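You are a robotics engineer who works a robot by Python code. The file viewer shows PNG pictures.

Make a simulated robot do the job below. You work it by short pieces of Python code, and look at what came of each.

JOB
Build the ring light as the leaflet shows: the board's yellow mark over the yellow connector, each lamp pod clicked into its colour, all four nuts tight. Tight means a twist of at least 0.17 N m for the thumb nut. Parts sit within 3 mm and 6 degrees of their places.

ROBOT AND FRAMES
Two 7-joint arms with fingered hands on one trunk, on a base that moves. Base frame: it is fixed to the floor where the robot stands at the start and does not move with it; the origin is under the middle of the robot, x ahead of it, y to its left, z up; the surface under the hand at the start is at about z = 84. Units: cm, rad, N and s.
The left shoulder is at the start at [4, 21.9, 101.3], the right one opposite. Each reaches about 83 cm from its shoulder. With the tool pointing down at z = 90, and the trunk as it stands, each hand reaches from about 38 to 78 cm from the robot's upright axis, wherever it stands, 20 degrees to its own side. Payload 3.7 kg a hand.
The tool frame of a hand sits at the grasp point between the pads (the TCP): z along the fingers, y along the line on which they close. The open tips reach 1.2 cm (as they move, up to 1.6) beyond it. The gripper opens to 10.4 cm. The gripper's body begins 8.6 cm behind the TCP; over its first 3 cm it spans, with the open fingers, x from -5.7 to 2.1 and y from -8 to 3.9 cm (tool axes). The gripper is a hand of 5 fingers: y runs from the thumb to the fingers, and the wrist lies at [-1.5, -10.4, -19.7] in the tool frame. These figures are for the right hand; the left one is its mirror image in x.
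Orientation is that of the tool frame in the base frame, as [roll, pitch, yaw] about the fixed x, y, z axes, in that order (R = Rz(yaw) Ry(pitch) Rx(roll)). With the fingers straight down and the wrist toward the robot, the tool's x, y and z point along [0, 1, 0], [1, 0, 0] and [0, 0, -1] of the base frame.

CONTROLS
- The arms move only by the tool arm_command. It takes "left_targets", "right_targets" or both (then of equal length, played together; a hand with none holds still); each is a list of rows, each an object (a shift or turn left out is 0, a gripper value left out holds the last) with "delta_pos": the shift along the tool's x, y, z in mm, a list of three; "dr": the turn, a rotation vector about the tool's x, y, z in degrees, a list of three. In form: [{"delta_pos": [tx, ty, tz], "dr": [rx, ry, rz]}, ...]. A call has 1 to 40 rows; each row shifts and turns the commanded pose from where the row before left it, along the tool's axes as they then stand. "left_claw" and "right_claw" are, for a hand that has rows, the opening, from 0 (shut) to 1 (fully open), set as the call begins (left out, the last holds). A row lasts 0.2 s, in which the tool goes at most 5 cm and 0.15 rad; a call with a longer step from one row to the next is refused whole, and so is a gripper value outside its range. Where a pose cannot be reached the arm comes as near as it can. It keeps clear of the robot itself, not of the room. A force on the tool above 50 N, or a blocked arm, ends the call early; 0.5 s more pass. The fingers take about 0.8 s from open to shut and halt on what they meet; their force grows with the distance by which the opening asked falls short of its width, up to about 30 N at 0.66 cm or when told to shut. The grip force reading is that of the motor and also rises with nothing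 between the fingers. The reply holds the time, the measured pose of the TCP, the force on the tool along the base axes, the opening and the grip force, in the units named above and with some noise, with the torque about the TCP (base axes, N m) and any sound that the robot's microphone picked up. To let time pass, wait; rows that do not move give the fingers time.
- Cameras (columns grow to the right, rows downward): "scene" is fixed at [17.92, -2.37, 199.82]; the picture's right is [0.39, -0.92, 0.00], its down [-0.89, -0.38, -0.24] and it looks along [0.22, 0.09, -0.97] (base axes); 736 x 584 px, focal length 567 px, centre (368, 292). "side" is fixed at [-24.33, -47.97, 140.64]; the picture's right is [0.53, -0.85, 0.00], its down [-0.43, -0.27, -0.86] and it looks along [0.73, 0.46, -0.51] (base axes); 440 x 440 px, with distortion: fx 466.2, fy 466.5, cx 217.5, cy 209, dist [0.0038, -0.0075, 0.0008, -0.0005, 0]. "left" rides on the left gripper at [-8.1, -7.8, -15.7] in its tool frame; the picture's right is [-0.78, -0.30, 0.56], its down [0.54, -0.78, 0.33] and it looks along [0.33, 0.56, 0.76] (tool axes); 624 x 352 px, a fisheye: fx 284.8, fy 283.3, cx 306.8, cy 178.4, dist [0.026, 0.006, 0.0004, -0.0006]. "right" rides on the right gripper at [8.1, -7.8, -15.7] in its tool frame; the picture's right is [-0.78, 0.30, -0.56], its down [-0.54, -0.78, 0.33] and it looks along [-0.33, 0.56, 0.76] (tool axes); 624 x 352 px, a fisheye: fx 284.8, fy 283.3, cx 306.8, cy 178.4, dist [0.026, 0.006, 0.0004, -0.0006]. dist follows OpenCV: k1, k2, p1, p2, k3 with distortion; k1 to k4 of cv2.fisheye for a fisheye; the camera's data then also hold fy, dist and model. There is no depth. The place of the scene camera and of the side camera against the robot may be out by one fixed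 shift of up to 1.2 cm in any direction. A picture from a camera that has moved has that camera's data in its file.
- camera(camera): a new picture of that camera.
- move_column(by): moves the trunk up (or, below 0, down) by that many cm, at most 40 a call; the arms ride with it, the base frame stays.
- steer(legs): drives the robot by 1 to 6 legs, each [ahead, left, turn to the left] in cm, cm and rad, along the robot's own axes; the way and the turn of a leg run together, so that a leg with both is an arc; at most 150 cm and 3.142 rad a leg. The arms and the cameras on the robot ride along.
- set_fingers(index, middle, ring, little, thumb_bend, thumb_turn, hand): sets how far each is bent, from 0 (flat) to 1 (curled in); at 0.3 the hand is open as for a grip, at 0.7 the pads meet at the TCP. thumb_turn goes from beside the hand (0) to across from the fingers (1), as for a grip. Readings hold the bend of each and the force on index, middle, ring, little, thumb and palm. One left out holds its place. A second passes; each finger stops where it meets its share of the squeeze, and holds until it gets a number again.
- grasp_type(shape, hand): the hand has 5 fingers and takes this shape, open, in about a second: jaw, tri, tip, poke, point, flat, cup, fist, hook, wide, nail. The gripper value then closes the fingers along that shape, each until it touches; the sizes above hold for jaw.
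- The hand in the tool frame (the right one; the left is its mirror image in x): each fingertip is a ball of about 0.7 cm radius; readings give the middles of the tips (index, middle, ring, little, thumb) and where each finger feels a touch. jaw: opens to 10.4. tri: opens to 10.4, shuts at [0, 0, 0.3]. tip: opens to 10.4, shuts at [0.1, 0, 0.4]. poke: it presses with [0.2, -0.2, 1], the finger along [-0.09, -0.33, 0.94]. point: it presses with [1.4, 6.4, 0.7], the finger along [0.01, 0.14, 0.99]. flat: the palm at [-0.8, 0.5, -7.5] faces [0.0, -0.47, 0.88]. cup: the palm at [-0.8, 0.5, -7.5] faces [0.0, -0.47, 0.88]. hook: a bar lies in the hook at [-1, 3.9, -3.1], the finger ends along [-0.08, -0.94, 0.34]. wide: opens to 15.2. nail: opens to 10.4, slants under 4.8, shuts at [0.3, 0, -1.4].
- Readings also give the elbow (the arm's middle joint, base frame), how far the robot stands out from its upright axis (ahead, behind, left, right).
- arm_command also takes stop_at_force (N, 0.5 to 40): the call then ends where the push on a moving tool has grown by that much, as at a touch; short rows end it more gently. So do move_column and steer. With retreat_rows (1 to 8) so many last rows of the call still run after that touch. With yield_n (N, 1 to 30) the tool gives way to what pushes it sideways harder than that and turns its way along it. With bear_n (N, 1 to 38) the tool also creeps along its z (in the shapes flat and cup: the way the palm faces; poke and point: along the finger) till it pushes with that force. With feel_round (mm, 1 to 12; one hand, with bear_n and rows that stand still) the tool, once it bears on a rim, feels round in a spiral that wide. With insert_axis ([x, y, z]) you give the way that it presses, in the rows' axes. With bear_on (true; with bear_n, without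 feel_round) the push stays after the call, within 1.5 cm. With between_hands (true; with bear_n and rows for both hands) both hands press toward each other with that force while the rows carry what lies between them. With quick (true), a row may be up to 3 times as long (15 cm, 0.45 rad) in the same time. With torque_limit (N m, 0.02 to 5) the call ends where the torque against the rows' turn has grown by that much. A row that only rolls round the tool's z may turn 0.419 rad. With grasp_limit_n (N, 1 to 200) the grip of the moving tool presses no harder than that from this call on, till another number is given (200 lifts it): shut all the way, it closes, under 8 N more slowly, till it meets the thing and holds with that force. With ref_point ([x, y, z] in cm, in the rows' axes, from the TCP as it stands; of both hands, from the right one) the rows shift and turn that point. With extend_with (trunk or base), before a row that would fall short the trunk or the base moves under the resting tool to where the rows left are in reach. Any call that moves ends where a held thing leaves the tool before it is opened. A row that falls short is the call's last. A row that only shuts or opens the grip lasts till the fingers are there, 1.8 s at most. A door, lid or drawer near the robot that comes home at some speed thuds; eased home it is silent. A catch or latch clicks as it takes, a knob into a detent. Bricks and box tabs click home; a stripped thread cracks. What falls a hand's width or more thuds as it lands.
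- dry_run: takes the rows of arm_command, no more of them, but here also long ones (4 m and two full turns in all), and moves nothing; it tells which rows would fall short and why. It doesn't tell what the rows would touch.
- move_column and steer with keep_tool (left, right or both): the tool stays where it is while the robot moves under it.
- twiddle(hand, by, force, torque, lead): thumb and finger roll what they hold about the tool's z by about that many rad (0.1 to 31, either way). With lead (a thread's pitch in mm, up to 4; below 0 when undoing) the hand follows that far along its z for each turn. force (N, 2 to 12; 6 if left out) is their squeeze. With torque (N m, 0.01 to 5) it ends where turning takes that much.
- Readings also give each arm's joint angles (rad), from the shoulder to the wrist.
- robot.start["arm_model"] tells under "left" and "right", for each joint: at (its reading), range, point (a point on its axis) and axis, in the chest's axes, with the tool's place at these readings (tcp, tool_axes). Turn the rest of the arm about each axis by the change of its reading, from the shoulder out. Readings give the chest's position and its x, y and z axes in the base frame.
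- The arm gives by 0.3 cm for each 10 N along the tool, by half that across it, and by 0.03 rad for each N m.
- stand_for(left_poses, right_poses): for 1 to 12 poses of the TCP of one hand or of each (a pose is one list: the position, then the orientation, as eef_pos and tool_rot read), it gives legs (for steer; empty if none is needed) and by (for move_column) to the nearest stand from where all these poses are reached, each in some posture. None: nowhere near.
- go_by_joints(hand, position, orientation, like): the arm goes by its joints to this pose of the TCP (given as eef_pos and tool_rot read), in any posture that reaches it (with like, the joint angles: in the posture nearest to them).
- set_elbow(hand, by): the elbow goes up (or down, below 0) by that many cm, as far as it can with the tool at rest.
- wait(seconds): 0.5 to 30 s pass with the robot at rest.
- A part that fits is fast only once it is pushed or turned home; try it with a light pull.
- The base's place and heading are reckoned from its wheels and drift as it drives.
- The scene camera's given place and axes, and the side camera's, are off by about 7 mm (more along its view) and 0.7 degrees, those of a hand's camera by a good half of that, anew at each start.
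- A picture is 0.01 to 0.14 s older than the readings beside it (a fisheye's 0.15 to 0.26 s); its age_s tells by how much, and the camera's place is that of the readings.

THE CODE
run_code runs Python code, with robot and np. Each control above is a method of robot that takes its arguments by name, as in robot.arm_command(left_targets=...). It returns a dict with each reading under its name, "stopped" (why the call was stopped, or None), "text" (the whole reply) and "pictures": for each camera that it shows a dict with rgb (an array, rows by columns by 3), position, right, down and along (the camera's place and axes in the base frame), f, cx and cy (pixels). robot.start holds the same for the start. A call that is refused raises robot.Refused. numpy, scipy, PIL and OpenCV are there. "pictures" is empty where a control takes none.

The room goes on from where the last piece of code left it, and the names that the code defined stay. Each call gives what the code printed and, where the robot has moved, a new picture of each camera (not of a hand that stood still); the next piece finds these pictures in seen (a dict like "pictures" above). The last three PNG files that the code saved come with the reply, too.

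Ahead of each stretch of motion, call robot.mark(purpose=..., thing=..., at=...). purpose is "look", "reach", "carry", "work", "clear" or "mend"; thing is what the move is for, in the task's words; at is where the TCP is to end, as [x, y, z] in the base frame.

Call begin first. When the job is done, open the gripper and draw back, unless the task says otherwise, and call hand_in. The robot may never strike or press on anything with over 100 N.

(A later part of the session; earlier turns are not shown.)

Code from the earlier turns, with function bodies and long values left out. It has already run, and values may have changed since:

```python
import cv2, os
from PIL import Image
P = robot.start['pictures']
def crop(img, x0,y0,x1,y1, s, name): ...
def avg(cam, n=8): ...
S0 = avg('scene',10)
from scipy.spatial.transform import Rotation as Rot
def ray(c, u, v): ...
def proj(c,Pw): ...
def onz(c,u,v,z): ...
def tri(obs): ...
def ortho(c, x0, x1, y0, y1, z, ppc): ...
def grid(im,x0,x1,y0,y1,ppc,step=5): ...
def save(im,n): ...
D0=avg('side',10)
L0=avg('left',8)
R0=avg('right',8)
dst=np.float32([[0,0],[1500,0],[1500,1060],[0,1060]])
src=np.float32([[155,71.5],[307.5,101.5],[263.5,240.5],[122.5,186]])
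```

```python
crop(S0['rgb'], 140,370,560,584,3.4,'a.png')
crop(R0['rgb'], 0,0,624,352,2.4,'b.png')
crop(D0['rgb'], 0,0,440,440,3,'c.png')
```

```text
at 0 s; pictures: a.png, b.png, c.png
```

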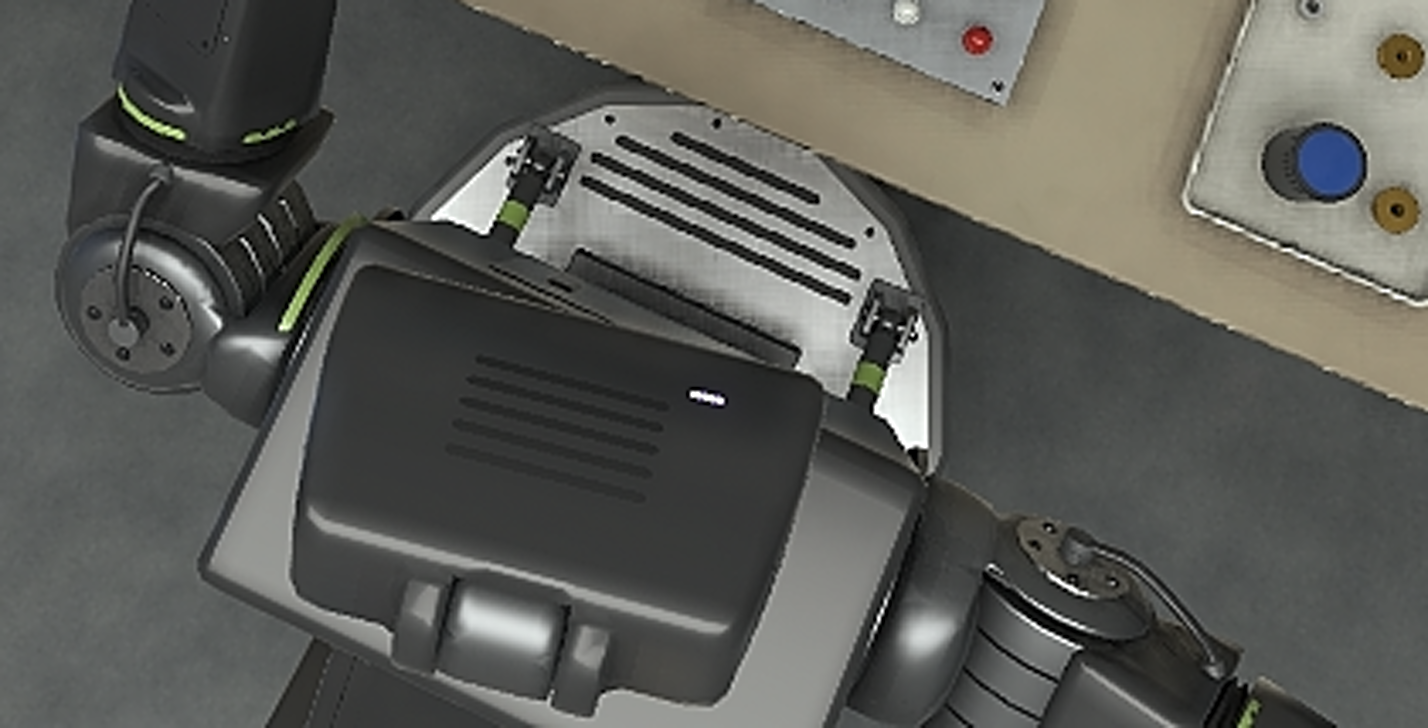

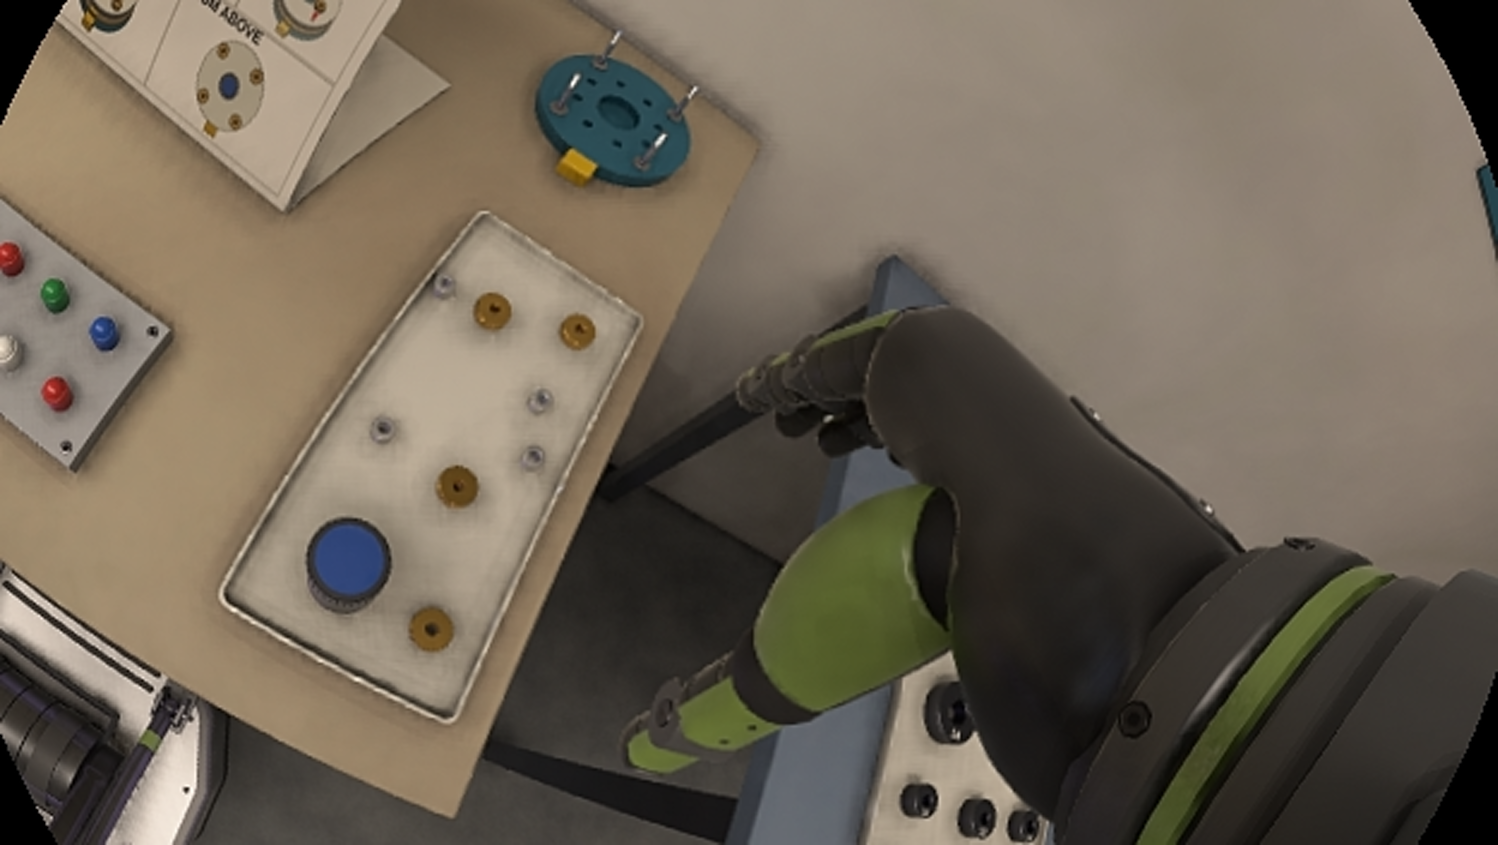

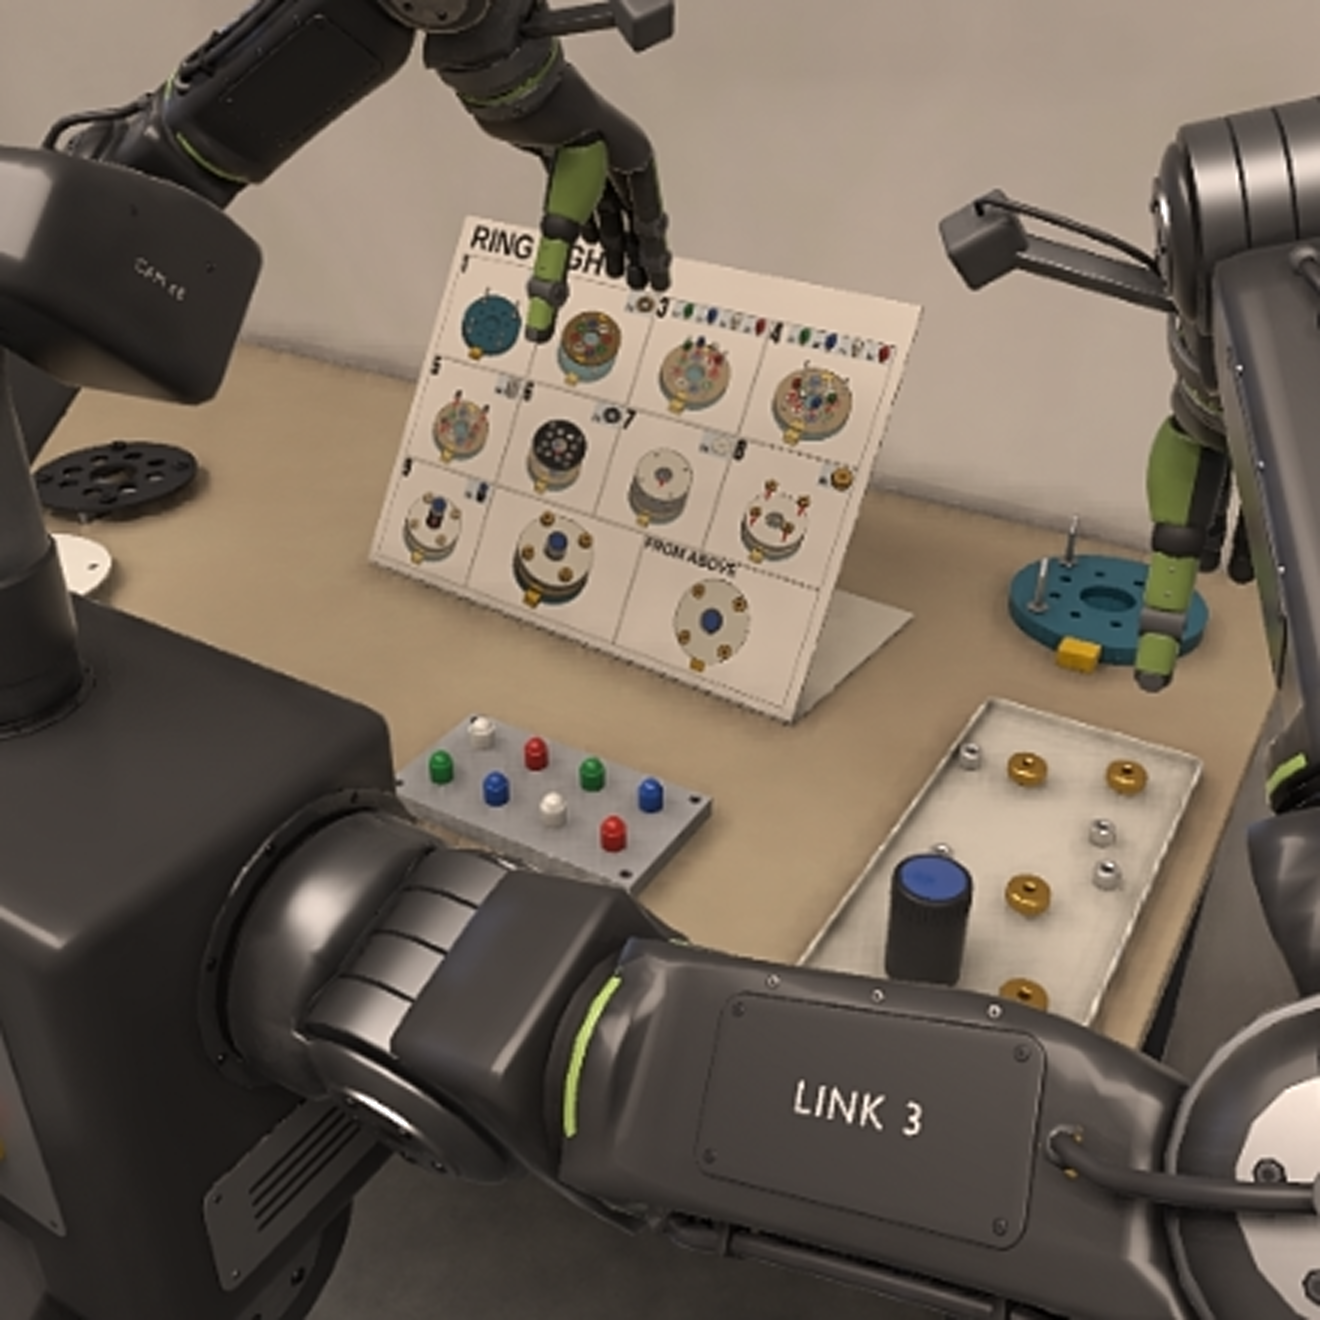

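```python
def cp(x0,y0,s,u,v): return ((u+0.5)/s-0.5+x0,(v+0.5)/s-0.5+y0)
sc=lambda u,v: cp(335,275,5,u,v); sb=lambda u,v: cp(520,160,9,u,v); sa=lambda u,v: cp(35,115,7,u,v)
rr=lambda u,v: cp(0,0,2.4,u,v); dd=lambda u,v: cp(0,0,3,u,v); lc=lambda u,v: cp(200,10,5,u,v); sr=lambda u,v: cp(140,370,3.4,u,v)
feat={
 'nutA':[(S0,*sc(1086,243)),(R0,*rr(493,309)),(D0,*dd(1028,765))],
 'nutB':[(S0,*sc(1242,240)),(R0,*rr(578,329)),(D0,*dd(1128,772))],
 'nutC':[(S0,*sc(1087,557)),(R0,*rr(458,486)),(D0,*dd(1028,888))],
 'nutD':[(S0,*sc(1080,783)),(R0,*rr(433,629))],
 'sp1':[(S0,*sc(996,213)),(R0,*rr(444,285)),(D0,*dd(971,750))],
 'sp2':[(S0,*sc(1196,384)),(R0,*rr(541,398)),(D0,*dd(1103,826))],
 'sp3':[(S0,*sc(1201,487)),(R0,*rr(534,456)),(D0,*dd(1108,869))],
 'sp4':[(S0,*sc(956,485)),(R0,*rr(384,428))],
 'lens':[(S0,*sc(983,714)),(R0,*rr(349,559)),(D0,*dd(932,878))],
 'rack_fr':[(S0,*sc(567,404)),(R0,*rr(153,331)),(D0,*dd(695,799))],
 'rack_nr':[(S0,*sc(492,601)),(R0,*rr(66,446)),(D0,*dd(625,873))],
 'stud_fl_b':[(S0,*sb(433,249)),(R0,*rr(600,62)),(D0,*dd(1069,560)),(L0,*lc(1012,196))],
 'stud_nl_b':[(S0,*sb(328,576)),(R0,*rr(560,106)),(D0,*dd(1038,605)),(L0,*lc(1134,303))],
 'stud_fr_b':[(S0,*sb(790,374)),(R0,*rr(674,115)),(L0,*lc(1163,88))],
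 'stud_nr_b':[(S0,*sb(688,705)),(R0,*rr(643,163)),(L0,*lc(1298,184))],
 'stud_fl_t':[(S0,*sb(497,175)),(R0,*rr(618,34)),(D0,*dd(1075,516)),(L0,*lc(980,132))],
 'stud_nl_t':[(S0,*sb(392,503)),(R0,*rr(577,77)),(D0,*dd(1046,560)),(L0,*lc(1108,232))],
 'leaf_br':[(S0,472.5,303),(R0,*rr(285,210)),(D0,263.5,240.5),(L0,*lc(1263,918))],
 'leaf_tr':[(S0,539,192),(D0,307.5,101.5),(L0,*lc(750,52))],
 'leaf_tl':[(S0,318.5,88),(D0,155,71.5)],
 'leaf_bl':[(S0,294.5,214),(D0,122.5,186)],
 'leaf_foot':[(R0,*rr(450,87)),(D0,*dd(914,615))],
 'tab_nr':[(S0,560,490),(R0,*rr(456,817))],
 'tab_fr':[(S0,656,187),(R0,*rr(760,143))],
 'tray_fl':[(S0,*sc(1024,50)),(R0,*rr(485,211)),(D0,*dd(990,699))],
 'tray_fr':[(S0,*sc(1360,180)),(R0,*rr(642,316)),(D0,*dd(1202,762))],
 'blk_c':[(S0,*sa(897,340)),(D0,*dd(115,473))],
 'chest_fr':[(S0,*sr(925,478)),(D0,*dd(385,717))],
 'strut_r':[(S0,*sr(888,312)),(R0,*rr(176,703))],
 'base_hole':[(S0,*sr(869,231)),],
}
for k,o in feat.items():
    if len(o)>1:
        X,e=tri(o); print(k,np.round(X,2),e)
```

```text
nutA [ 52.44 -28.6   85.49] [array([0.2, 1.6]), array([ 1.8, -3.4]), array([-1. ,  1.6])]
nutB [ 55.05 -34.39  85.55] [array([0.1, 1.6]), array([ 2.3, -3.1]), array([-1.4,  1.7])]
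nutC [ 40.31 -32.77  85.89] [array([1. , 1.9]), array([ 0.8, -3.5]), array([-1.3,  1.1])]
nutD [ 32.39 -35.92  82.6 ] [array([-0.4,  0.9]), array([ 0.7, -1.2])]
sp1 [ 52.1  -24.82  85.37] [array([0. , 2.1]), array([ 2. , -4.5]), array([-0.8,  2. ])]
sp2 [ 48.71 -34.62  85.51] [array([0.7, 1.7]), array([ 1.8, -3.1]), array([-1.7,  1.4])]
sp3 [ 44.82 -36.09  85.57] [array([0.7, 1.7]), array([ 1.7, -3. ]), array([-1.7,  1.2])]
sp4 [ 41.6  -27.21  83.12] [array([-0.8,  0.7]), array([ 1.3, -0.8])]
lens [ 32.26 -29.65  91.14] [array([1.1, 1.8]), array([ 0.1, -3.6]), array([-0.9,  0.7])]
rack_fr [ 38.   -11.59  85.05] [array([0.8, 1.9]), array([ 0.6, -4.7]), array([-0.6,  1.7])]
rack_nr [ 29.5  -11.76  85.13] [array([1.2, 2. ]), array([-0.1, -4.9]), array([-0.7,  1.5])]
stud_fl_b [ 81.71 -22.15  86.  ] [array([0.2, 3.2]), array([ 3.2, -2. ]), array([0.5, 1.4]), array([-3.2,  1.9])]
stud_nl_b [ 72.69 -22.55  86.15] [array([0.5, 3.4]), array([ 2.6, -2.2]), array([0.4, 1.4]), array([-3.5,  1.3])]
stud_fr_b [ 82.57 -31.18  85.21] [array([0.2, 2.6]), array([ 3.4, -0.5]), array([-2.8,  2.6])]
stud_nr_b [ 73.38 -31.52  85.5 ] [array([0.8, 3. ]), array([ 2.8, -0.6]), array([-3.3,  2. ])]
stud_fl_t [ 81.76 -22.16  89.96] [array([-0.4,  3.4]), array([ 3.8, -2.8]), array([1. , 1.8]), array([-3.1,  2.3])]
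stud_nl_t [ 72.97 -22.62  89.93] [array([0.1, 4. ]), array([ 4. , -3.2]), array([0.7, 1.8]), array([-3.9,  2.3])]
leaf_br [ 49.83 -12.64  84.69] [array([1.3, 4.2]), array([ 0.9, -2.2]), array([0.1, 1. ]), array([-4.6, -0.6])]
leaf_tr [ 65.15 -13.74 111.01] [array([1.1, 2.5]), array([1.6, 0.3]), array([-5.4,  1.6])]
leaf_tl [ 68.91  29.35 110.68] [array([-2. ,  0.7]), array([ 1.5, -0.2])]
leaf_bl [54.01 30.67 84.01] [array([-1. ,  0.4]), array([ 0.9, -0.1])]
leaf_foot [ 65.17 -15.15  86.99] [array([-0.3, -0.1]), array([0.2, 0.1])]
tab_nr [ 22.56 -41.73  81.96] [array([1.1, 1.4]), array([-1.3, -1.8])]
tab_fr [ 92.48 -40.43  81.8 ] [array([-1.9, -0.1]), array([1.4, 0.4])]
tray_fl [ 59.37 -23.59  85.06] [array([-0.2,  1.4]), array([ 1.3, -3.2]), array([-0.2,  1.7])]
tray_fr [ 59.62 -38.13  85.07] [array([-0.2,  1. ]), array([ 2.3, -2. ]), array([-1.3,  1.5])]
blk_c [53.13 62.3  84.92] [array([-1.2,  0.5]), array([ 1. , -0.1])]
chest_fr [ 10.1  -13.01 108.28] [array([ 0.6, -0.3]), array([-0.8,  0.1])]
strut_r [ 13.51 -15.05  21.43] [array([0.1, 2.3]), array([ 0.1, -2.1])]
at 0 s; pictures: none, as the robot has not moved
```

```python
def Rdown(a=0.0,tilt=0.0):
    # fingers down, tool y pointing along heading a (deg); tilt (deg) about tool x
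    a=np.radians(a); y=np.array([np.cos(a),np.sin(a),0]); z=np.array([0,0,-1.]); x=np.cross(y,z)
    return np.stack([x,y,z],1)@Rot.from_euler('x',tilt,degrees=True).as_matrix()
def pose6(p,R): return [float(v) for v in p]+[float(v) for v in Rot.from_matrix(R).as_euler('xyz')]
print(pose6([0,0,0],Rdown()))
def sf(**k):
    try:
        r=robot.stand_for(**k); print(r['text'])
    except robot.Refused as e: print('refused',e)
studs=[[82,-22,88],[82.5,-31,88],[73,-22.5,88],[73.4,-31.5,88]]
sf(right_poses=[pose6(p,Rdown(0)) for p in studs])
sf(right_poses=[pose6(p,Rdown(0)) for p in studs]+[pose6([36,4,87],Rdown(60)),pose6([32,-9,87],Rdown(60))])
sf(right_poses=[pose6([88,-27,88],Rdown(0))])
sf(right_poses=[pose6([94,-27,88],Rdown(0))])
sf(left_poses=[pose6([74,-24,87],Rdown(-20))])
sf(left_poses=[pose6([74,-22,87],Rdown(-20))],right_poses=[pose6(p,Rdown(0)) for p in studs])
def ony(c,u,v,y):
    d=ray(c,u,v); return c['position']+d*(y-c['position'][1])/d[1]
for uv in [(385,717),(60,950),(350,1200),(345,1260),(310,1315),(200,1290)]:
    print(uv,np.round(ony(D0,*dd(*uv),-13.5),1))
for uv in [(735,839),(840,460),(893,257),(945,303)]:
    print(uv,[np.round(onz(R0,*rr(*uv),z),1) for z in (75,84)])
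```

```text
[0.0, 0.0, 0.0, 3.141592653589793, 0.0, 1.5707963267948966]
legs: [[15.0, 0.0, 0.0], [0.0, 0.0, 0.262]]
by: 10.0
legs: [[7.5, -15.0, 0.0], [0.0, 0.0, 0.262]]
by: 20.0
legs: [[15.0, -7.5, 0.0], [0.0, 0.0, 0.524]]
by: 10.0
legs: [[22.5, -7.5, 0.0], [0.0, 0.0, 0.262]]
by: 20.0
legs: [[7.5, -15.0, 0.0], [0.0, 0.0, -0.524]]
by: 10.0
legs: [[22.5, -7.5, 0.0], [0.0, 0.0, -0.262]]
by: 20.0
(385, 717) [  9.8 -13.5 108.7]
(60, 950) [ -5.9 -13.5 108.5]
(350, 1200) [  4.  -13.5  85.1]
(345, 1260) [  3.1 -13.5  81.8]
(310, 1315) [  0.6 -13.5  80.8]
(200, 1290) [ -4.2 -13.5  88.7]
(735, 839) [array([ 27.6, -66.2,  75. ]), array([ 27.3, -59.9,  84. ])]
(840, 460) [array([ 66.9, -65.4,  75. ]), array([ 59.5, -59.2,  84. ])]
(893, 257) [array([102.2, -65.7,  75. ]), array([ 88.5, -59.4,  84. ])]
(945, 303) [array([102.5, -76.5,  75. ]), array([ 88.7, -68.4,  84. ])]
at 0 s; pictures: scene, side
```

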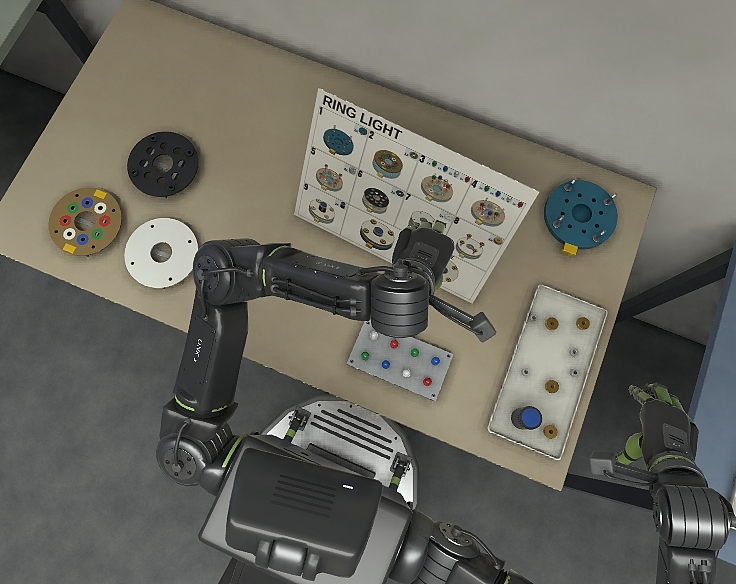

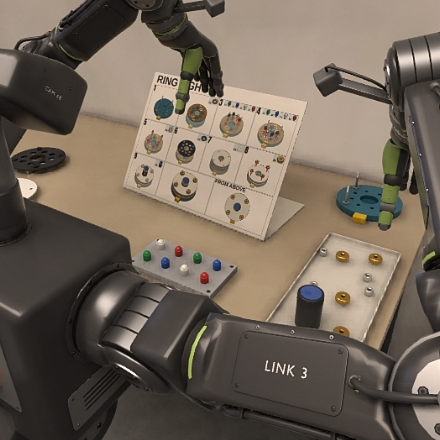

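```python
from scipy.optimize import least_squares
AM=robot.start['arm_model']
def rodr(a,t):
    K=np.array([[0,-a[2],a[1]],[a[2],0,-a[0]],[-a[1],a[0],0]])
    return np.eye(3)+np.sin(t)*K+(1-np.cos(t))*K@K
AMn={h:{k:np.array(v,float) for k,v in AM[h].items() if k!='slides'} for h in AM}
for h in AMn:
    AMn[h]['axis']/=np.linalg.norm(AMn[h]['axis'],axis=1,keepdims=True)
    U,_,Vt=np.linalg.svd(AMn[h]['tool_axes'].T); AMn[h]['R']=U@Vt
def fk(h,q,full=False):
    m=AMn[h]; R=np.eye(3); t=np.zeros(3); pts=[]; axs=[]
    for i in range(7):
        pts.append(R@m['point'][i]+t); axs.append(R@m['axis'][i])
        Ri=rodr(m['axis'][i],q[i]-m['at'][i]); ti=m['point'][i]-Ri@m['point'][i]
        t=R@ti+t; R=R@Ri
    p=R@m['tcp']+t; Rt=R@m['R']
    return (p,Rt,np.array(pts),np.array(axs)) if full else (p,Rt)
def chest(stand):
    x,y,th,dz=stand
    return np.array([x,y,101.1+dz]),Rot.from_euler('z',th,degrees=True).as_matrix()
def ik(h,p,R,stand,q0=None,it=80):
    cp_,cR=chest(stand); p=cR.T@(np.array(p,float)-cp_); R=cR.T@R
    m=AMn[h]; lo,hi=m['range'].T; mid=(lo+hi)/2; half=(hi-lo)/2
    q=np.array(q0 if q0 is not None else [0.8,0.9,0.0,1.4,0.0,-1.0,0.0],float)
    for k in range(it):
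        pp,RR,pts,axs=fk(h,q,True)
        e=np.r_[(p-pp)/30,Rot.from_matrix(R@RR.T).as_rotvec()]
        J=np.vstack([np.cross(axs,pp-pts).T/30,axs.T])
        Ji=J.T@np.linalg.inv(J@J.T+1e-3*np.eye(6))
        u=(q-mid)/half; g=-0.25*u**5*(k<it-15)
        dq=Ji@e+(np.eye(7)-Ji@J)@g
        n=np.abs(dq).max(); dq*=min(1,0.3/max(n,1e-9))
        q=np.clip(q+dq,lo,hi)
    pp,RR,pts,axs=fk(h,q,True)
    err=np.linalg.norm(p-pp)+30*np.linalg.norm(Rot.from_matrix(R@RR.T).as_rotvec())
    return q,err,np.minimum(q-lo,hi-q).min(),pts@cR.T+cp_
for h in ('left','right'):
    q=AMn[h]['at']; print(h,np.round(fk(h,q)[0],2))
qR=np.array([0.8,1.2,0.4,1.6,1.2,-1.2,0.4]); qL=np.array([1.2,0.8,-0.8,1.4,1.0,-1.4,0.8])
def show(h,p,a,stand,q0=None):
    q,err,mg,pts=ik(h,p,Rdown(a),stand,q0 if q0 is not None else AMn[h]['at'])
    print(h,p,a,'err %.1f margin %.2f'%(err,mg),np.round(q,2),'elbow',np.round(pts[3]),'wrist',np.round(pts[5]))
    return q
st=(-4,5,0,10)
for p,a in [([40,71,86],0),([38.5,74.5,86],45),([40,53,86],0),([58,62,86],0),([53,67,86],90),([43,22,86],0),([41.5,18.5,86],-45),([38,17,86],-90),([34,0,87],-45),([34,-9,87],-45)]: show('left',p,a,st)
for p,a in [([32,-30,90],0),([55,-34,85],0),([52,-25,85],0),([32,-36,85],0),([34,0,87],45),([38,22,88],45),([42.5,26.5,88],45),([42.5,26.5,88],20),([42.5,26.5,88],0),([42.5,26.5,88],70)]: show('right',p,a,st)
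for st in [(9,0,0,10),(9,-5,15,10),(6,-5,25,10)]:
    for p,a in [([83,-27,85],0),([82.3,-24.5,85],30),([81.3,-23.5,85],45)]: show('right',p,a,st)
```

```text
left [42.45 -1.77 13.73]
right [ 34.05 -38.96   8.16]
left [40, 71, 86] 0 err 0.0 margin 0.94 [ 0.95  1.49 -1.07  1.08  1.92 -0.87 -0.57] elbow [  4.  59. 109.] wrist [ 30.  72. 106.]
left [38.5, 74.5, 86] 45 err 0.0 margin 1.02 [ 1.05  1.55 -1.22  1.29  1.2  -0.87  0.7 ] elbow [  3.  59. 110.] wrist [ 30.  68. 106.]
left [40, 53, 86] 0 err 0.0 margin 0.70 [ 0.98  1.6  -1.17  1.82  1.35 -0.76  0.32] elbow [  1.  59. 111.] wrist [ 30.  54. 106.]
left [58, 62, 86] 0 err 0.0 margin 0.45 [ 1.28  0.84 -0.91  0.49  1.39 -1.02 -0.51] elbow [ 22.  50. 106.] wrist [ 48.  63. 106.]
left [53, 67, 86] 90 err 0.0 margin 0.54 [ 1.39  0.79 -1.31  0.58  0.76 -1.41  1.42] elbow [ 23.  48. 107.] wrist [ 51.  57. 106.]
left [43, 22, 86] 0 err 0.0 margin 0.39 [ 1.3   0.89 -1.45  2.13  0.77 -1.38  1.28] elbow [ 21.  50. 106.] wrist [ 33.  23. 106.]
left [41.5, 18.5, 86] -45 err 0.0 margin 0.48 [ 1.14  0.92 -1.23  2.03  1.16 -1.06  0.3 ] elbow [ 19.  51. 103.] wrist [ 35.  27. 106.]
left [38, 17, 86] -90 err 0.0 margin 0.66 [ 1.11  0.84 -1.14  1.85  1.69 -1.21 -0.69] elbow [ 21.  49. 102.] wrist [ 39.  27. 106.]
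left [34, 0, 87] -45 err 0.0 margin 0.41 [ 1.36  0.4  -1.51  2.11  0.86 -1.26  0.97] elbow [ 29.  38. 105.] wrist [ 28.   8. 107.]
left [34, -9, 87] -45 err 0.0 margin 0.51 [ 1.4   0.11 -1.56  1.87  0.86 -1.26  1.05] elbow [ 31.  29. 106.] wrist [ 28.  -1. 107.]
right [32, -30, 90] 0 err 0.0 margin 0.12 [-0.37  1.22  0.49  2.39  1.03 -1.35  0.63] elbow [ -2. -47. 101.] wrist [ 22. -31. 110.]
right [55, -34, 85] 0 err 0.0 margin 0.10 [-1.05  2.32  0.44  1.42  1.72 -0.35  0.56] elbow [ 20. -39. 121.] wrist [ 45. -35. 105.]
right [52, -25, 85] 0 err 0.0 margin 0.14 [-1.01  2.38  0.5   1.7   1.16 -0.47  1.24] elbow [ 21. -38. 122.] wrist [ 42. -27. 105.]
right [32, -36, 85] 0 err 0.0 margin 0.29 [-0.42  0.97  0.56  2.22  0.98 -1.32  0.27] elbow [ -5. -43.  95.] wrist [ 22. -37. 105.]
right [34, 0, 87] 45 err 0.1 margin 0.00 [-1.08  2.57  0.84  2.28  0.85 -0.62  1.31] elbow [ 25. -33. 123.] wrist [ 28.  -8. 107.]
right [38, 22, 88] 45 err 40.7 margin 0.00 [-1.15  2.57  1.22  1.95  1.   -0.89  1.4 ] elbow [ 25. -32. 122.] wrist [ 36.  -6. 116.]
right [42.5, 26.5, 88] 45 err 49.7 margin 0.00 [-1.15  2.57  1.22  1.8   1.05 -0.84  1.33] elbow [ 25. -32. 122.] wrist [ 39.  -7. 117.]
right [42.5, 26.5, 88] 20 err 55.7 margin 0.00 [-1.15  2.57  1.26  1.87  1.   -1.2   1.84] elbow [ 25. -32. 122.] wrist [ 37.  -6. 118.]
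right [42.5, 26.5, 88] 0 err 61.7 margin 0.00 [-1.15  2.57  1.28  1.87  1.1  -1.45  2.19] elbow [ 25. -32. 122.] wrist [ 37.  -6. 118.]
right [42.5, 26.5, 88] 70 err 47.1 margin 0.00 [-1.15  2.57  1.2   1.67  1.45 -0.55  0.56] elbow [ 25. -32. 122.] wrist [ 43.  -9. 118.]
right [83, -27, 85] 0 err 28.4 margin 0.00 [-1.15  2.57  0.68  0.81  2.14 -0.51  0.32] elbow [ 39. -38. 121.] wrist [ 68. -39. 117.]
right [82.3, -24.5, 85] 30 err 31.5 margin 0.00 [-1.15  2.57  0.73  0.7   2.76 -0.65 -0.71] elbow [ 39. -38. 121.] wrist [ 68. -41. 120.]
right [81.3, -23.5, 85] 45 err 33.9 margin 0.00 [-1.15  2.57  0.77  0.63  2.86 -0.81 -1.04] elbow [ 39. -38. 121.] wrist [ 68. -42. 122.]
right [83, -27, 85] 0 err 5.8 margin 0.00 [-1.15  2.54  0.45  1.07  1.93 -0.43  0.67] elbow [ 47. -35. 120.] wrist [ 73. -28. 108.]
right [82.3, -24.5, 85] 30 err 12.0 margin 0.00 [-1.15  2.47  0.58  0.98  2.62 -0.49 -0.5 ] elbow [ 46. -37. 120.] wrist [ 74. -31. 111.]
right [81.3, -23.5, 85] 45 err 14.4 margin 0.00 [-1.15  2.47  0.59  0.91  2.86 -0.64 -0.95] elbow [ 47. -37. 120.] wrist [ 75. -32. 113.]
right [83, -27, 85] 0 err 0.6 margin 0.00 [-1.15  2.31  0.41  1.08  1.89 -0.45  0.63] elbow [ 47. -35. 119.] wrist [ 73. -28. 105.]
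right [82.3, -24.5, 85] 30 err 7.7 margin 0.00 [-1.15  2.26  0.53  0.96  2.61 -0.52 -0.54] elbow [ 47. -36. 118.] wrist [ 74. -31. 109.]
right [81.3, -23.5, 85] 45 err 10.5 margin 0.00 [-1.15  2.28  0.54  0.88  2.86 -0.67 -0.98] elbow [ 47. -36. 118.] wrist [ 75. -32. 110.]
at 0 s; pictures: none, as the robot has not moved
```

```python
qg=np.array([1.2,0.8,-1.2,1.6,1.0,-1.2,0.5])
st=(-4,5,0,10)
for p,a in [([32,-30,90],0),([55,-34,85],0),([52,-25,85],0),([32,-36,85],0),([34,0,87],45),([38,22,88],45),([42.5,26.5,88],45),([42.5,26.5,88],20),([42.5,26.5,88],0),([42.5,26.5,88],70)]: show('right',p,a,st,qg)
for st in [(9,0,0,10),(9,-5,15,10),(6,-5,25,10),(9,-10,15,10)]:
    print(st)
    for p,a in [([83,-27,85],0),([82.3,-24.5,85],30),([81.3,-23.5,85],45),([73,-29,85],25)]: show('right',p,a,st,qg)
crop(S0['rgb'], 40,180,135,265,14,'a.png')
crop(D0['rgb'], 0,135,80,205,14,'b.png')
crop(D0['rgb'], 325,160,415,235,14,'c.png')
```

```text
right [32, -30, 90] 0 err 0.0 margin 0.12 [ 0.89  1.73 -1.01  2.39  1.07 -0.95  0.88] elbow [ -2. -48. 114.] wrist [ 22. -32. 110.]
right [55, -34, 85] 0 err 0.0 margin 1.00 [ 1.09  1.03 -1.06  1.42  1.09 -1.01  0.39] elbow [ 16. -43. 104.] wrist [ 45. -35. 105.]
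right [52, -25, 85] 0 err 0.0 margin 0.81 [ 1.11  1.   -1.15  1.7   0.92 -1.12  0.73] elbow [ 17. -42. 104.] wrist [ 42. -26. 105.]
right [32, -36, 85] 0 err 0.0 margin 0.29 [ 0.74  1.81 -1.12  2.22  1.02 -0.64  0.78] elbow [ -3. -48. 116.] wrist [ 22. -37. 105.]
right [34, 0, 87] 45 err 0.0 margin 0.24 [ 1.21  0.76 -1.35  2.28  0.93 -1.21  0.74] elbow [ 23. -37. 103.] wrist [ 28.  -8. 107.]
right [38, 22, 88] 45 err 0.0 margin 0.43 [ 1.4   0.03 -1.51  1.67  0.91 -1.22  0.91] elbow [ 31. -16. 106.] wrist [ 32.  14. 108.]
right [42.5, 26.5, 88] 45 err 0.0 margin 0.27 [ 1.4  -0.13 -1.48  1.34  0.96 -1.14  0.74] elbow [ 31. -11. 106.] wrist [ 36.  18. 108.]
right [42.5, 26.5, 88] 20 err 0.0 margin 0.18 [ 1.46 -0.23 -1.56  1.31  0.85 -1.35  1.26] elbow [ 30.  -8. 108.] wrist [ 33.  22. 108.]
right [42.5, 26.5, 88] 0 err 0.0 margin 0.06 [ 1.51 -0.34 -1.62  1.19  0.88 -1.51  1.58] elbow [ 29.  -4. 109.] wrist [ 32.  25. 108.]
right [42.5, 26.5, 88] 70 err 0.0 margin 0.30 [ 1.37 -0.11 -1.4   1.23  1.26 -1.03  0.09] elbow [ 31. -11. 105.] wrist [ 40.  16. 108.]
(9, 0, 0, 10)
right [83, -27, 85] 0 err 0.0 margin 0.42 [ 1.35  0.3  -1.04  0.46  1.   -0.94  0.12] elbow [ 43. -30. 105.] wrist [ 73. -28. 105.]
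right [82.3, -24.5, 85] 30 err 1.6 margin 0.30 [ 1.37  0.28 -0.99  0.33  1.38 -1.   -0.63] elbow [ 43. -29. 106.] wrist [ 73. -31. 104.]
right [81.3, -23.5, 85] 45 err 2.6 margin 0.00 [ 1.45  0.17 -0.94  0.03  1.52 -1.12 -1.09] elbow [ 44. -25. 109.] wrist [ 73. -31. 104.]
right [73, -29, 85] 25 err 0.0 margin 0.98 [ 1.17  0.75 -1.04  1.16  1.29 -1.03 -0.14] elbow [ 36. -42. 103.] wrist [ 64. -35. 105.]
(9, -5, 15, 10)
right [83, -27, 85] 0 err 0.0 margin 0.95 [ 1.2   0.79 -1.09  1.06  0.93 -1.06  0.54] elbow [ 45. -40. 104.] wrist [ 73. -28. 105.]
right [82.3, -24.5, 85] 30 err 0.0 margin 0.90 [ 1.18  0.76 -0.98  0.94  1.29 -1.02 -0.22] elbow [ 46. -39. 103.] wrist [ 74. -31. 105.]
right [81.3, -23.5, 85] 45 err 0.0 margin 0.81 [ 1.18  0.72 -0.91  0.84  1.43 -1.11 -0.59] elbow [ 46. -38. 103.] wrist [ 75. -32. 105.]
right [73, -29, 85] 25 err 0.0 margin 1.00 [ 1.02  1.14 -1.02  1.51  1.26 -0.95  0.16] elbow [ 38. -49. 104.] wrist [ 64. -35. 105.]
(6, -5, 25, 10)
right [83, -27, 85] 0 err 0.0 margin 0.99 [ 1.14  1.01 -1.04  1.08  0.99 -1.02  0.52] elbow [ 45. -39. 104.] wrist [ 73. -28. 105.]
right [82.3, -24.5, 85] 30 err 0.0 margin 0.91 [ 1.11  0.97 -0.92  0.94  1.36 -1.   -0.25] elbow [ 46. -38. 104.] wrist [ 74. -31. 105.]
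right [81.3, -23.5, 85] 45 err 0.0 margin 0.81 [ 1.11  0.92 -0.84  0.85  1.49 -1.1  -0.62] elbow [ 46. -37. 103.] wrist [ 75. -32. 105.]
right [73, -29, 85] 25 err 0.0 margin 1.01 [ 0.9   1.37 -0.98  1.5   1.37 -0.85  0.13] elbow [ 38. -48. 107.] wrist [ 64. -35. 105.]
(9, -10, 15, 10)
right [83, -27, 85] 0 err 0.0 margin 0.91 [ 1.23  0.71 -1.12  1.07  0.87 -1.09  0.63] elbow [ 47. -42. 104.] wrist [ 73. -28. 105.]
right [82.3, -24.5, 85] 30 err 0.0 margin 0.93 [ 1.21  0.69 -1.02  0.96  1.22 -1.01 -0.1 ] elbow [ 47. -42. 103.] wrist [ 74. -31. 105.]
right [81.3, -23.5, 85] 45 err 0.0 margin 0.84 [ 1.2   0.65 -0.96  0.88  1.38 -1.08 -0.47] elbow [ 47. -41. 103.] wrist [ 75. -32. 105.]
right [73, -29, 85] 25 err 0.0 margin 0.96 [ 1.06  1.06 -1.06  1.55  1.15 -1.    0.3 ] elbow [ 40. -52. 104.] wrist [ 64. -35. 105.]
at 0 s; pictures: a.png, b.png, c.png
```

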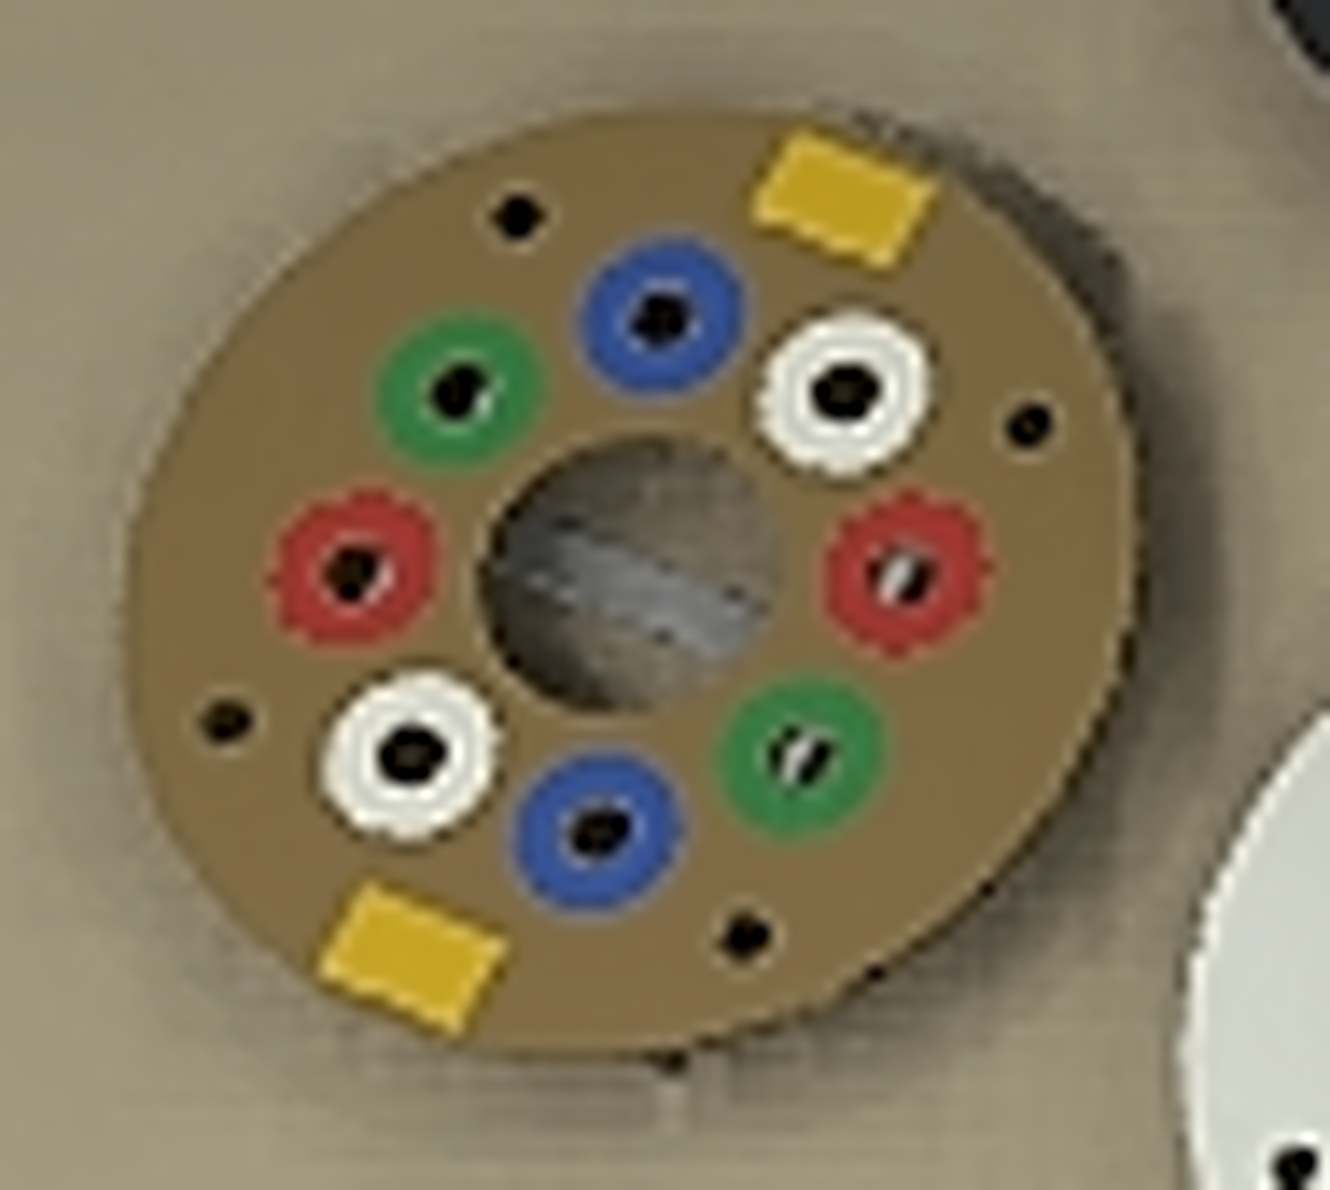

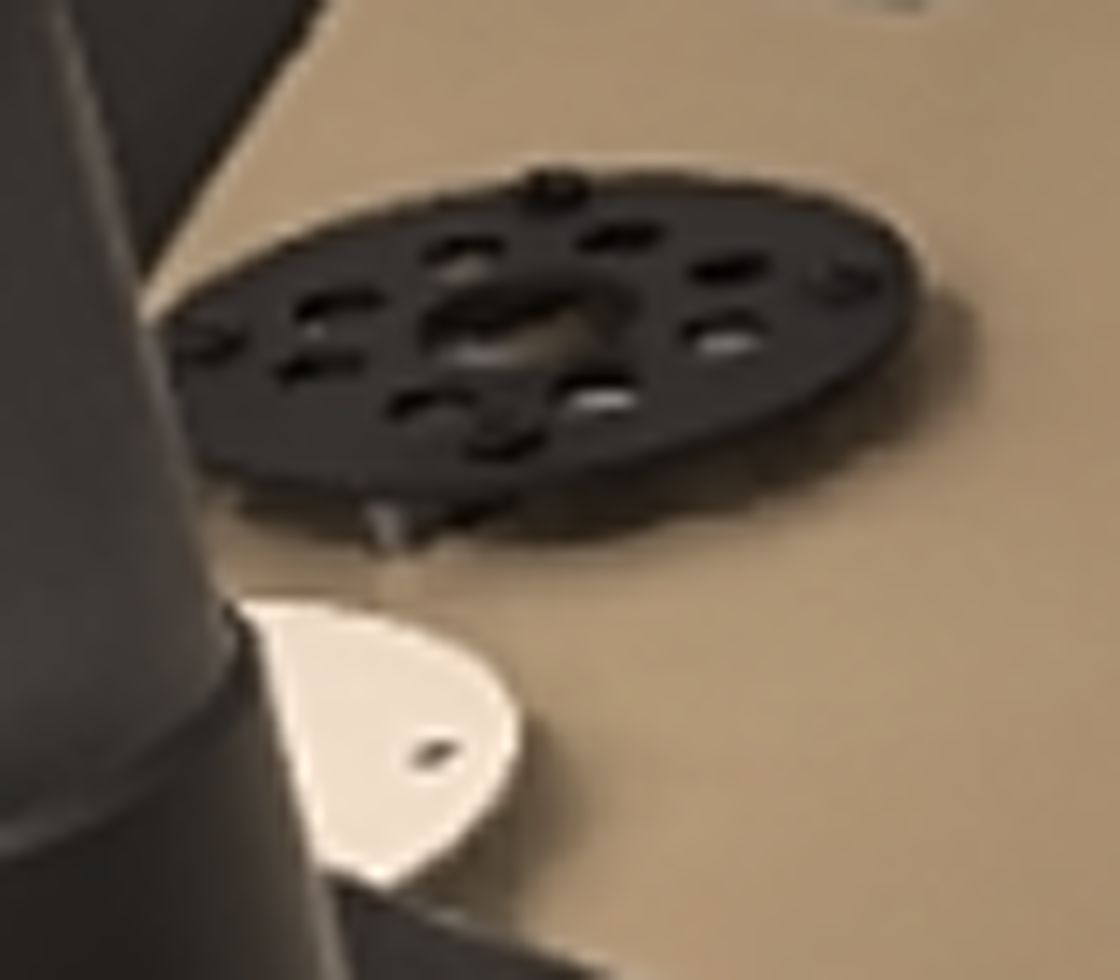

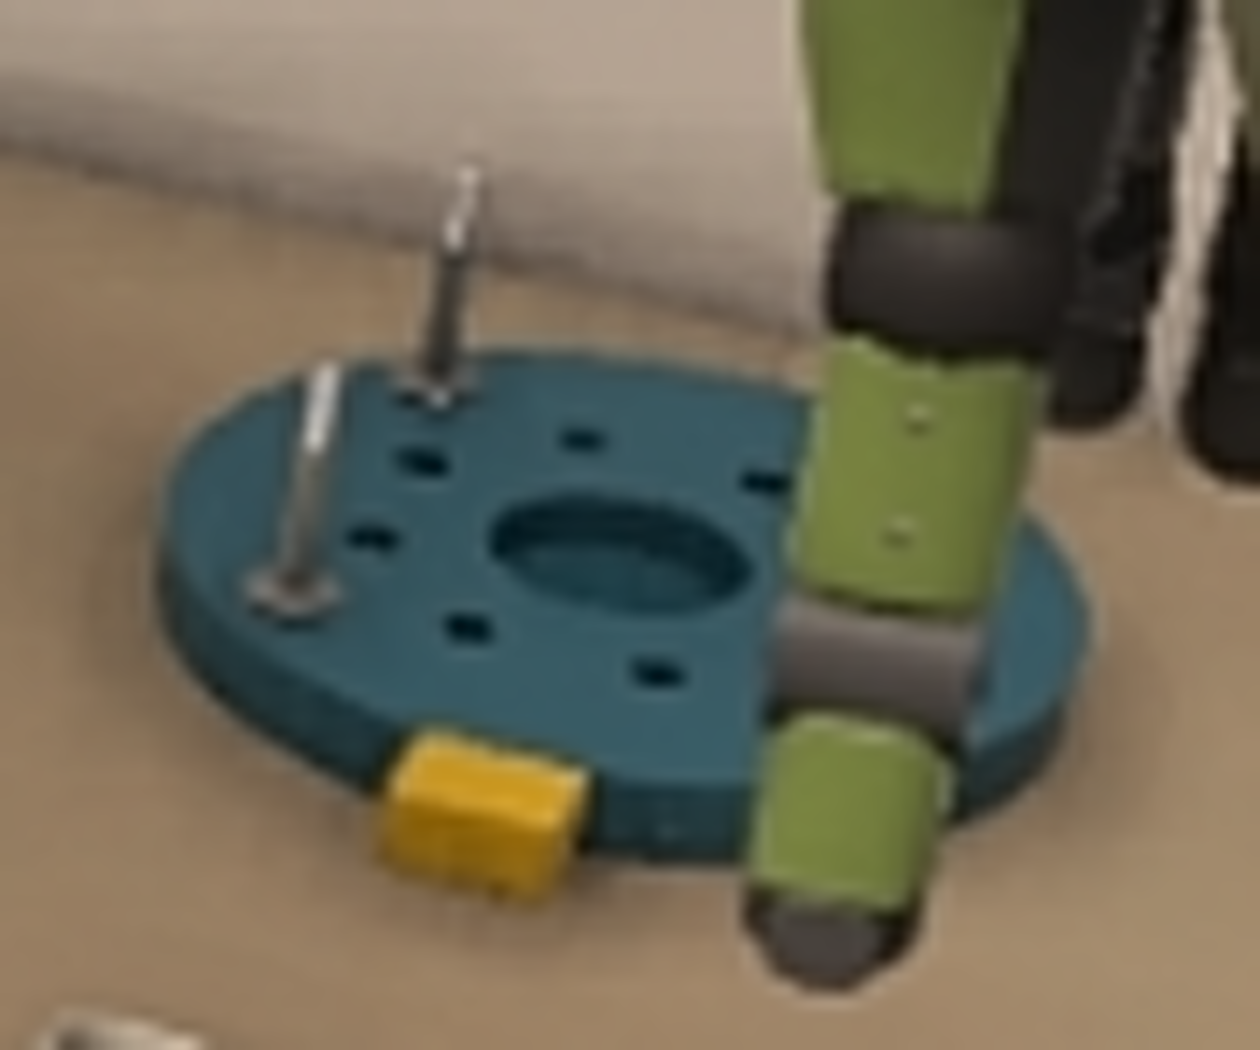

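```python
from scipy.spatial.transform import Slerp
def Rof(e): return Rot.from_euler('xyz',e).as_matrix()
def meanR(Rs): return Rot.from_matrix(np.array(Rs)).mean().as_matrix()
def read(n=6,cam='side'):
    rs=[robot.camera(camera=cam) for i in range(n)]
    return rs
rs=read(8)
print(rs[0]['text'])
print({k:v for k,v in rs[0].items() if k not in('pictures','text')})
```

```text
taken
{'stopped': None, 'taken': ''}
at 0 s; pictures: none, as the robot has not moved
```

```python
ps=[robot.camera(camera='right')['pictures']['right'] for i in range(8)]
for p in ps: print(p['position'],p['right'],p['along'],p['age_s'])
print(robot.start['right_eef_pos'],robot.start['right_tool_rot'])
for uv in [(0,665),(50,712),(105,765)]:
    d=ray(R0,*rr(*uv)); p=R0['position']; t=-(p[:2]@d[:2])/(d[:2]@d[:2]); print('col',np.round(p+t*d,1),np.round(np.linalg.norm((p+t*d)[:2]),1))
for uv in [(176,703),(150,740),(55,838)]:
    print('strut',np.round(ony(R0,*rr(*uv),-15),1),np.round(ony(R0,*rr(*uv),-12),1))
def rows_from(poses):
    rows=[]
    for (p0,R0_),(p1,R1_) in zip(poses[:-1],poses[1:]):
        rows.append({'delta_pos':[float(v) for v in R0_.T@(np.array(p1)-np.array(p0))*10],'dr':[float(v) for v in Rot.from_matrix(R0_.T@R1_).as_rotvec(degrees=True)]})
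    return rows
def path(wps,vmax=3.6,wmax=0.11,rad=4.0,nmin=2,n=None):
    # wps: list of (p,R); rounded corners, eased start and end
    P_=[np.array(w[0],float) for w in wps]; Rs=Rot.from_matrix(np.array([w[1] for w in wps]))
    m=len(P_); seg=[max(np.linalg.norm(P_[i+1]-P_[i]),(Rs[i].inv()*Rs[i+1]).magnitude()*vmax/wmax,1e-4) for i in range(m-1)]
    S=np.r_[0,np.cumsum(seg)]; sl=Slerp(S,Rs); Pa=np.array(P_)
    lin=lambda s: np.array([np.interp(s,S,Pa[:,k]) for k in range(3)])
    def at(s):
        for i in range(1,m-1):
            r=min(rad,seg[i-1]*0.5,seg[i]*0.5)
            if abs(s-S[i])<r:
                u=(s-S[i]+r)/(2*r)
                p=(1-u)**2*lin(S[i]-r)+2*u*(1-u)*Pa[i]+u*u*lin(S[i]+r)
                Ra,Rb=sl([S[i]-r,S[i]+r]); a=(Rs[i].inv()*Ra).as_rotvec(); b=(Rs[i].inv()*Rb).as_rotvec()
                return p,(Rs[i]*Rot.from_rotvec((1-u)**2*a+u*u*b)).as_matrix()
        return lin(s),sl(min(max(s,0),S[-1])).as_matrix()
    L=S[-1]
    if n is None: n=max(nmin,int(np.ceil(L/vmax+2.2)))
    k=np.arange(n)+0.5; w=np.minimum(1,np.minimum(k,n-k)/2.5); w=np.sin(w*np.pi/2)**1.5
    ss=np.r_[0,np.cumsum(w)]/w.sum()*L
    return [at(s) for s in ss]
pR=np.array(robot.start['right_eef_pos']); RR_=Rof(robot.start['right_tool_rot'])
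ps_=path([(pR,RR_),([58,-41,97],Rdown(10)),([65.8,-40.2,84],Rdown(10)),([65.8,-40.2,75],Rdown(10))])
r=robot.dry_run(right_targets=rows_from(ps_)); print(len(ps_),r['text']); print({k:v for k,v in r.items() if k not in('pictures','text')})
```

```text
[ 26.3  -31.22 124.88] [ 0.2979 -0.7767  0.555 ] [ 0.5547 -0.3324 -0.7628] 0.201
[ 26.3  -31.22 124.88] [ 0.2979 -0.7767  0.555 ] [ 0.5547 -0.3324 -0.7628] 0.201
[ 26.3  -31.22 124.88] [ 0.2979 -0.7767  0.555 ] [ 0.5547 -0.3324 -0.7628] 0.201
[ 26.3  -31.22 124.88] [ 0.2979 -0.7767  0.555 ] [ 0.5547 -0.3324 -0.7628] 0.201
[ 26.3  -31.22 124.88] [ 0.2979 -0.7767  0.555 ] [ 0.5547 -0.3324 -0.7628] 0.201
[ 26.3  -31.22 124.88] [ 0.2979 -0.7767  0.555 ] [ 0.5547 -0.3324 -0.7628] 0.201
[ 26.3  -31.22 124.88] [ 0.2979 -0.7767  0.555 ] [ 0.5547 -0.3324 -0.7628] 0.201
[ 26.3  -31.22 124.88] [ 0.2979 -0.7767  0.555 ] [ 0.5547 -0.3324 -0.7628] 0.201
[34.11, -39.38, 109.17] [-3.141, -0.003, 1.572]
col [ 6.2  3.6 36. ] 7.1
col [ 1.   0.8 17.9] 1.3
col [-5.  -6.3  1.6] 8.1
strut [ 12.6 -15.   19.3] [ 10.1 -12.   -0.3]
strut [  7.2 -15.   25.1] [  3.7 -12.    6.7]
strut [ -1.3 -15.   52.4] [ -6.4 -12.   39. ]
18 right hand would fall short: row 15, 16, 17 (row 15: joint 1, 2, 5 at its end (1 is at the shoulder); short by 0.5 cm and 0.0 rad; another posture of the arm reaches the last pose; with extend_with the robot looks for a place from which the rows are in reach)
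right fingertips at the last pose, as now bent (base frame): [[71.4, -38.6, 74.8], [71.8, -40.3, 74.7], [72.1, -42.0, 75.2], [72.2, -43.5, 77.1], [60.0, -41.2, 74.9]]
{'stopped': None, 'right hand would fall short': 'row 15, 16, 17 (row 15: joint 1, 2, 5 at its end (1 is at the shoulder); short by 0.5 cm and 0.0 rad; another posture of the arm reaches the last pose; with extend_with the robot looks for a place from which the rows are in reach)', 'right fingertips at the last pose, as now bent (base frame)': [[71.4, -38.6, 74.8], [71.8, -40.3, 74.7], [72.1, -42.0, 75.2], [72.2, -43.5, 77.1], [60.0, -41.2, 74.9]]}
at 0 s; pictures: scene, side
```

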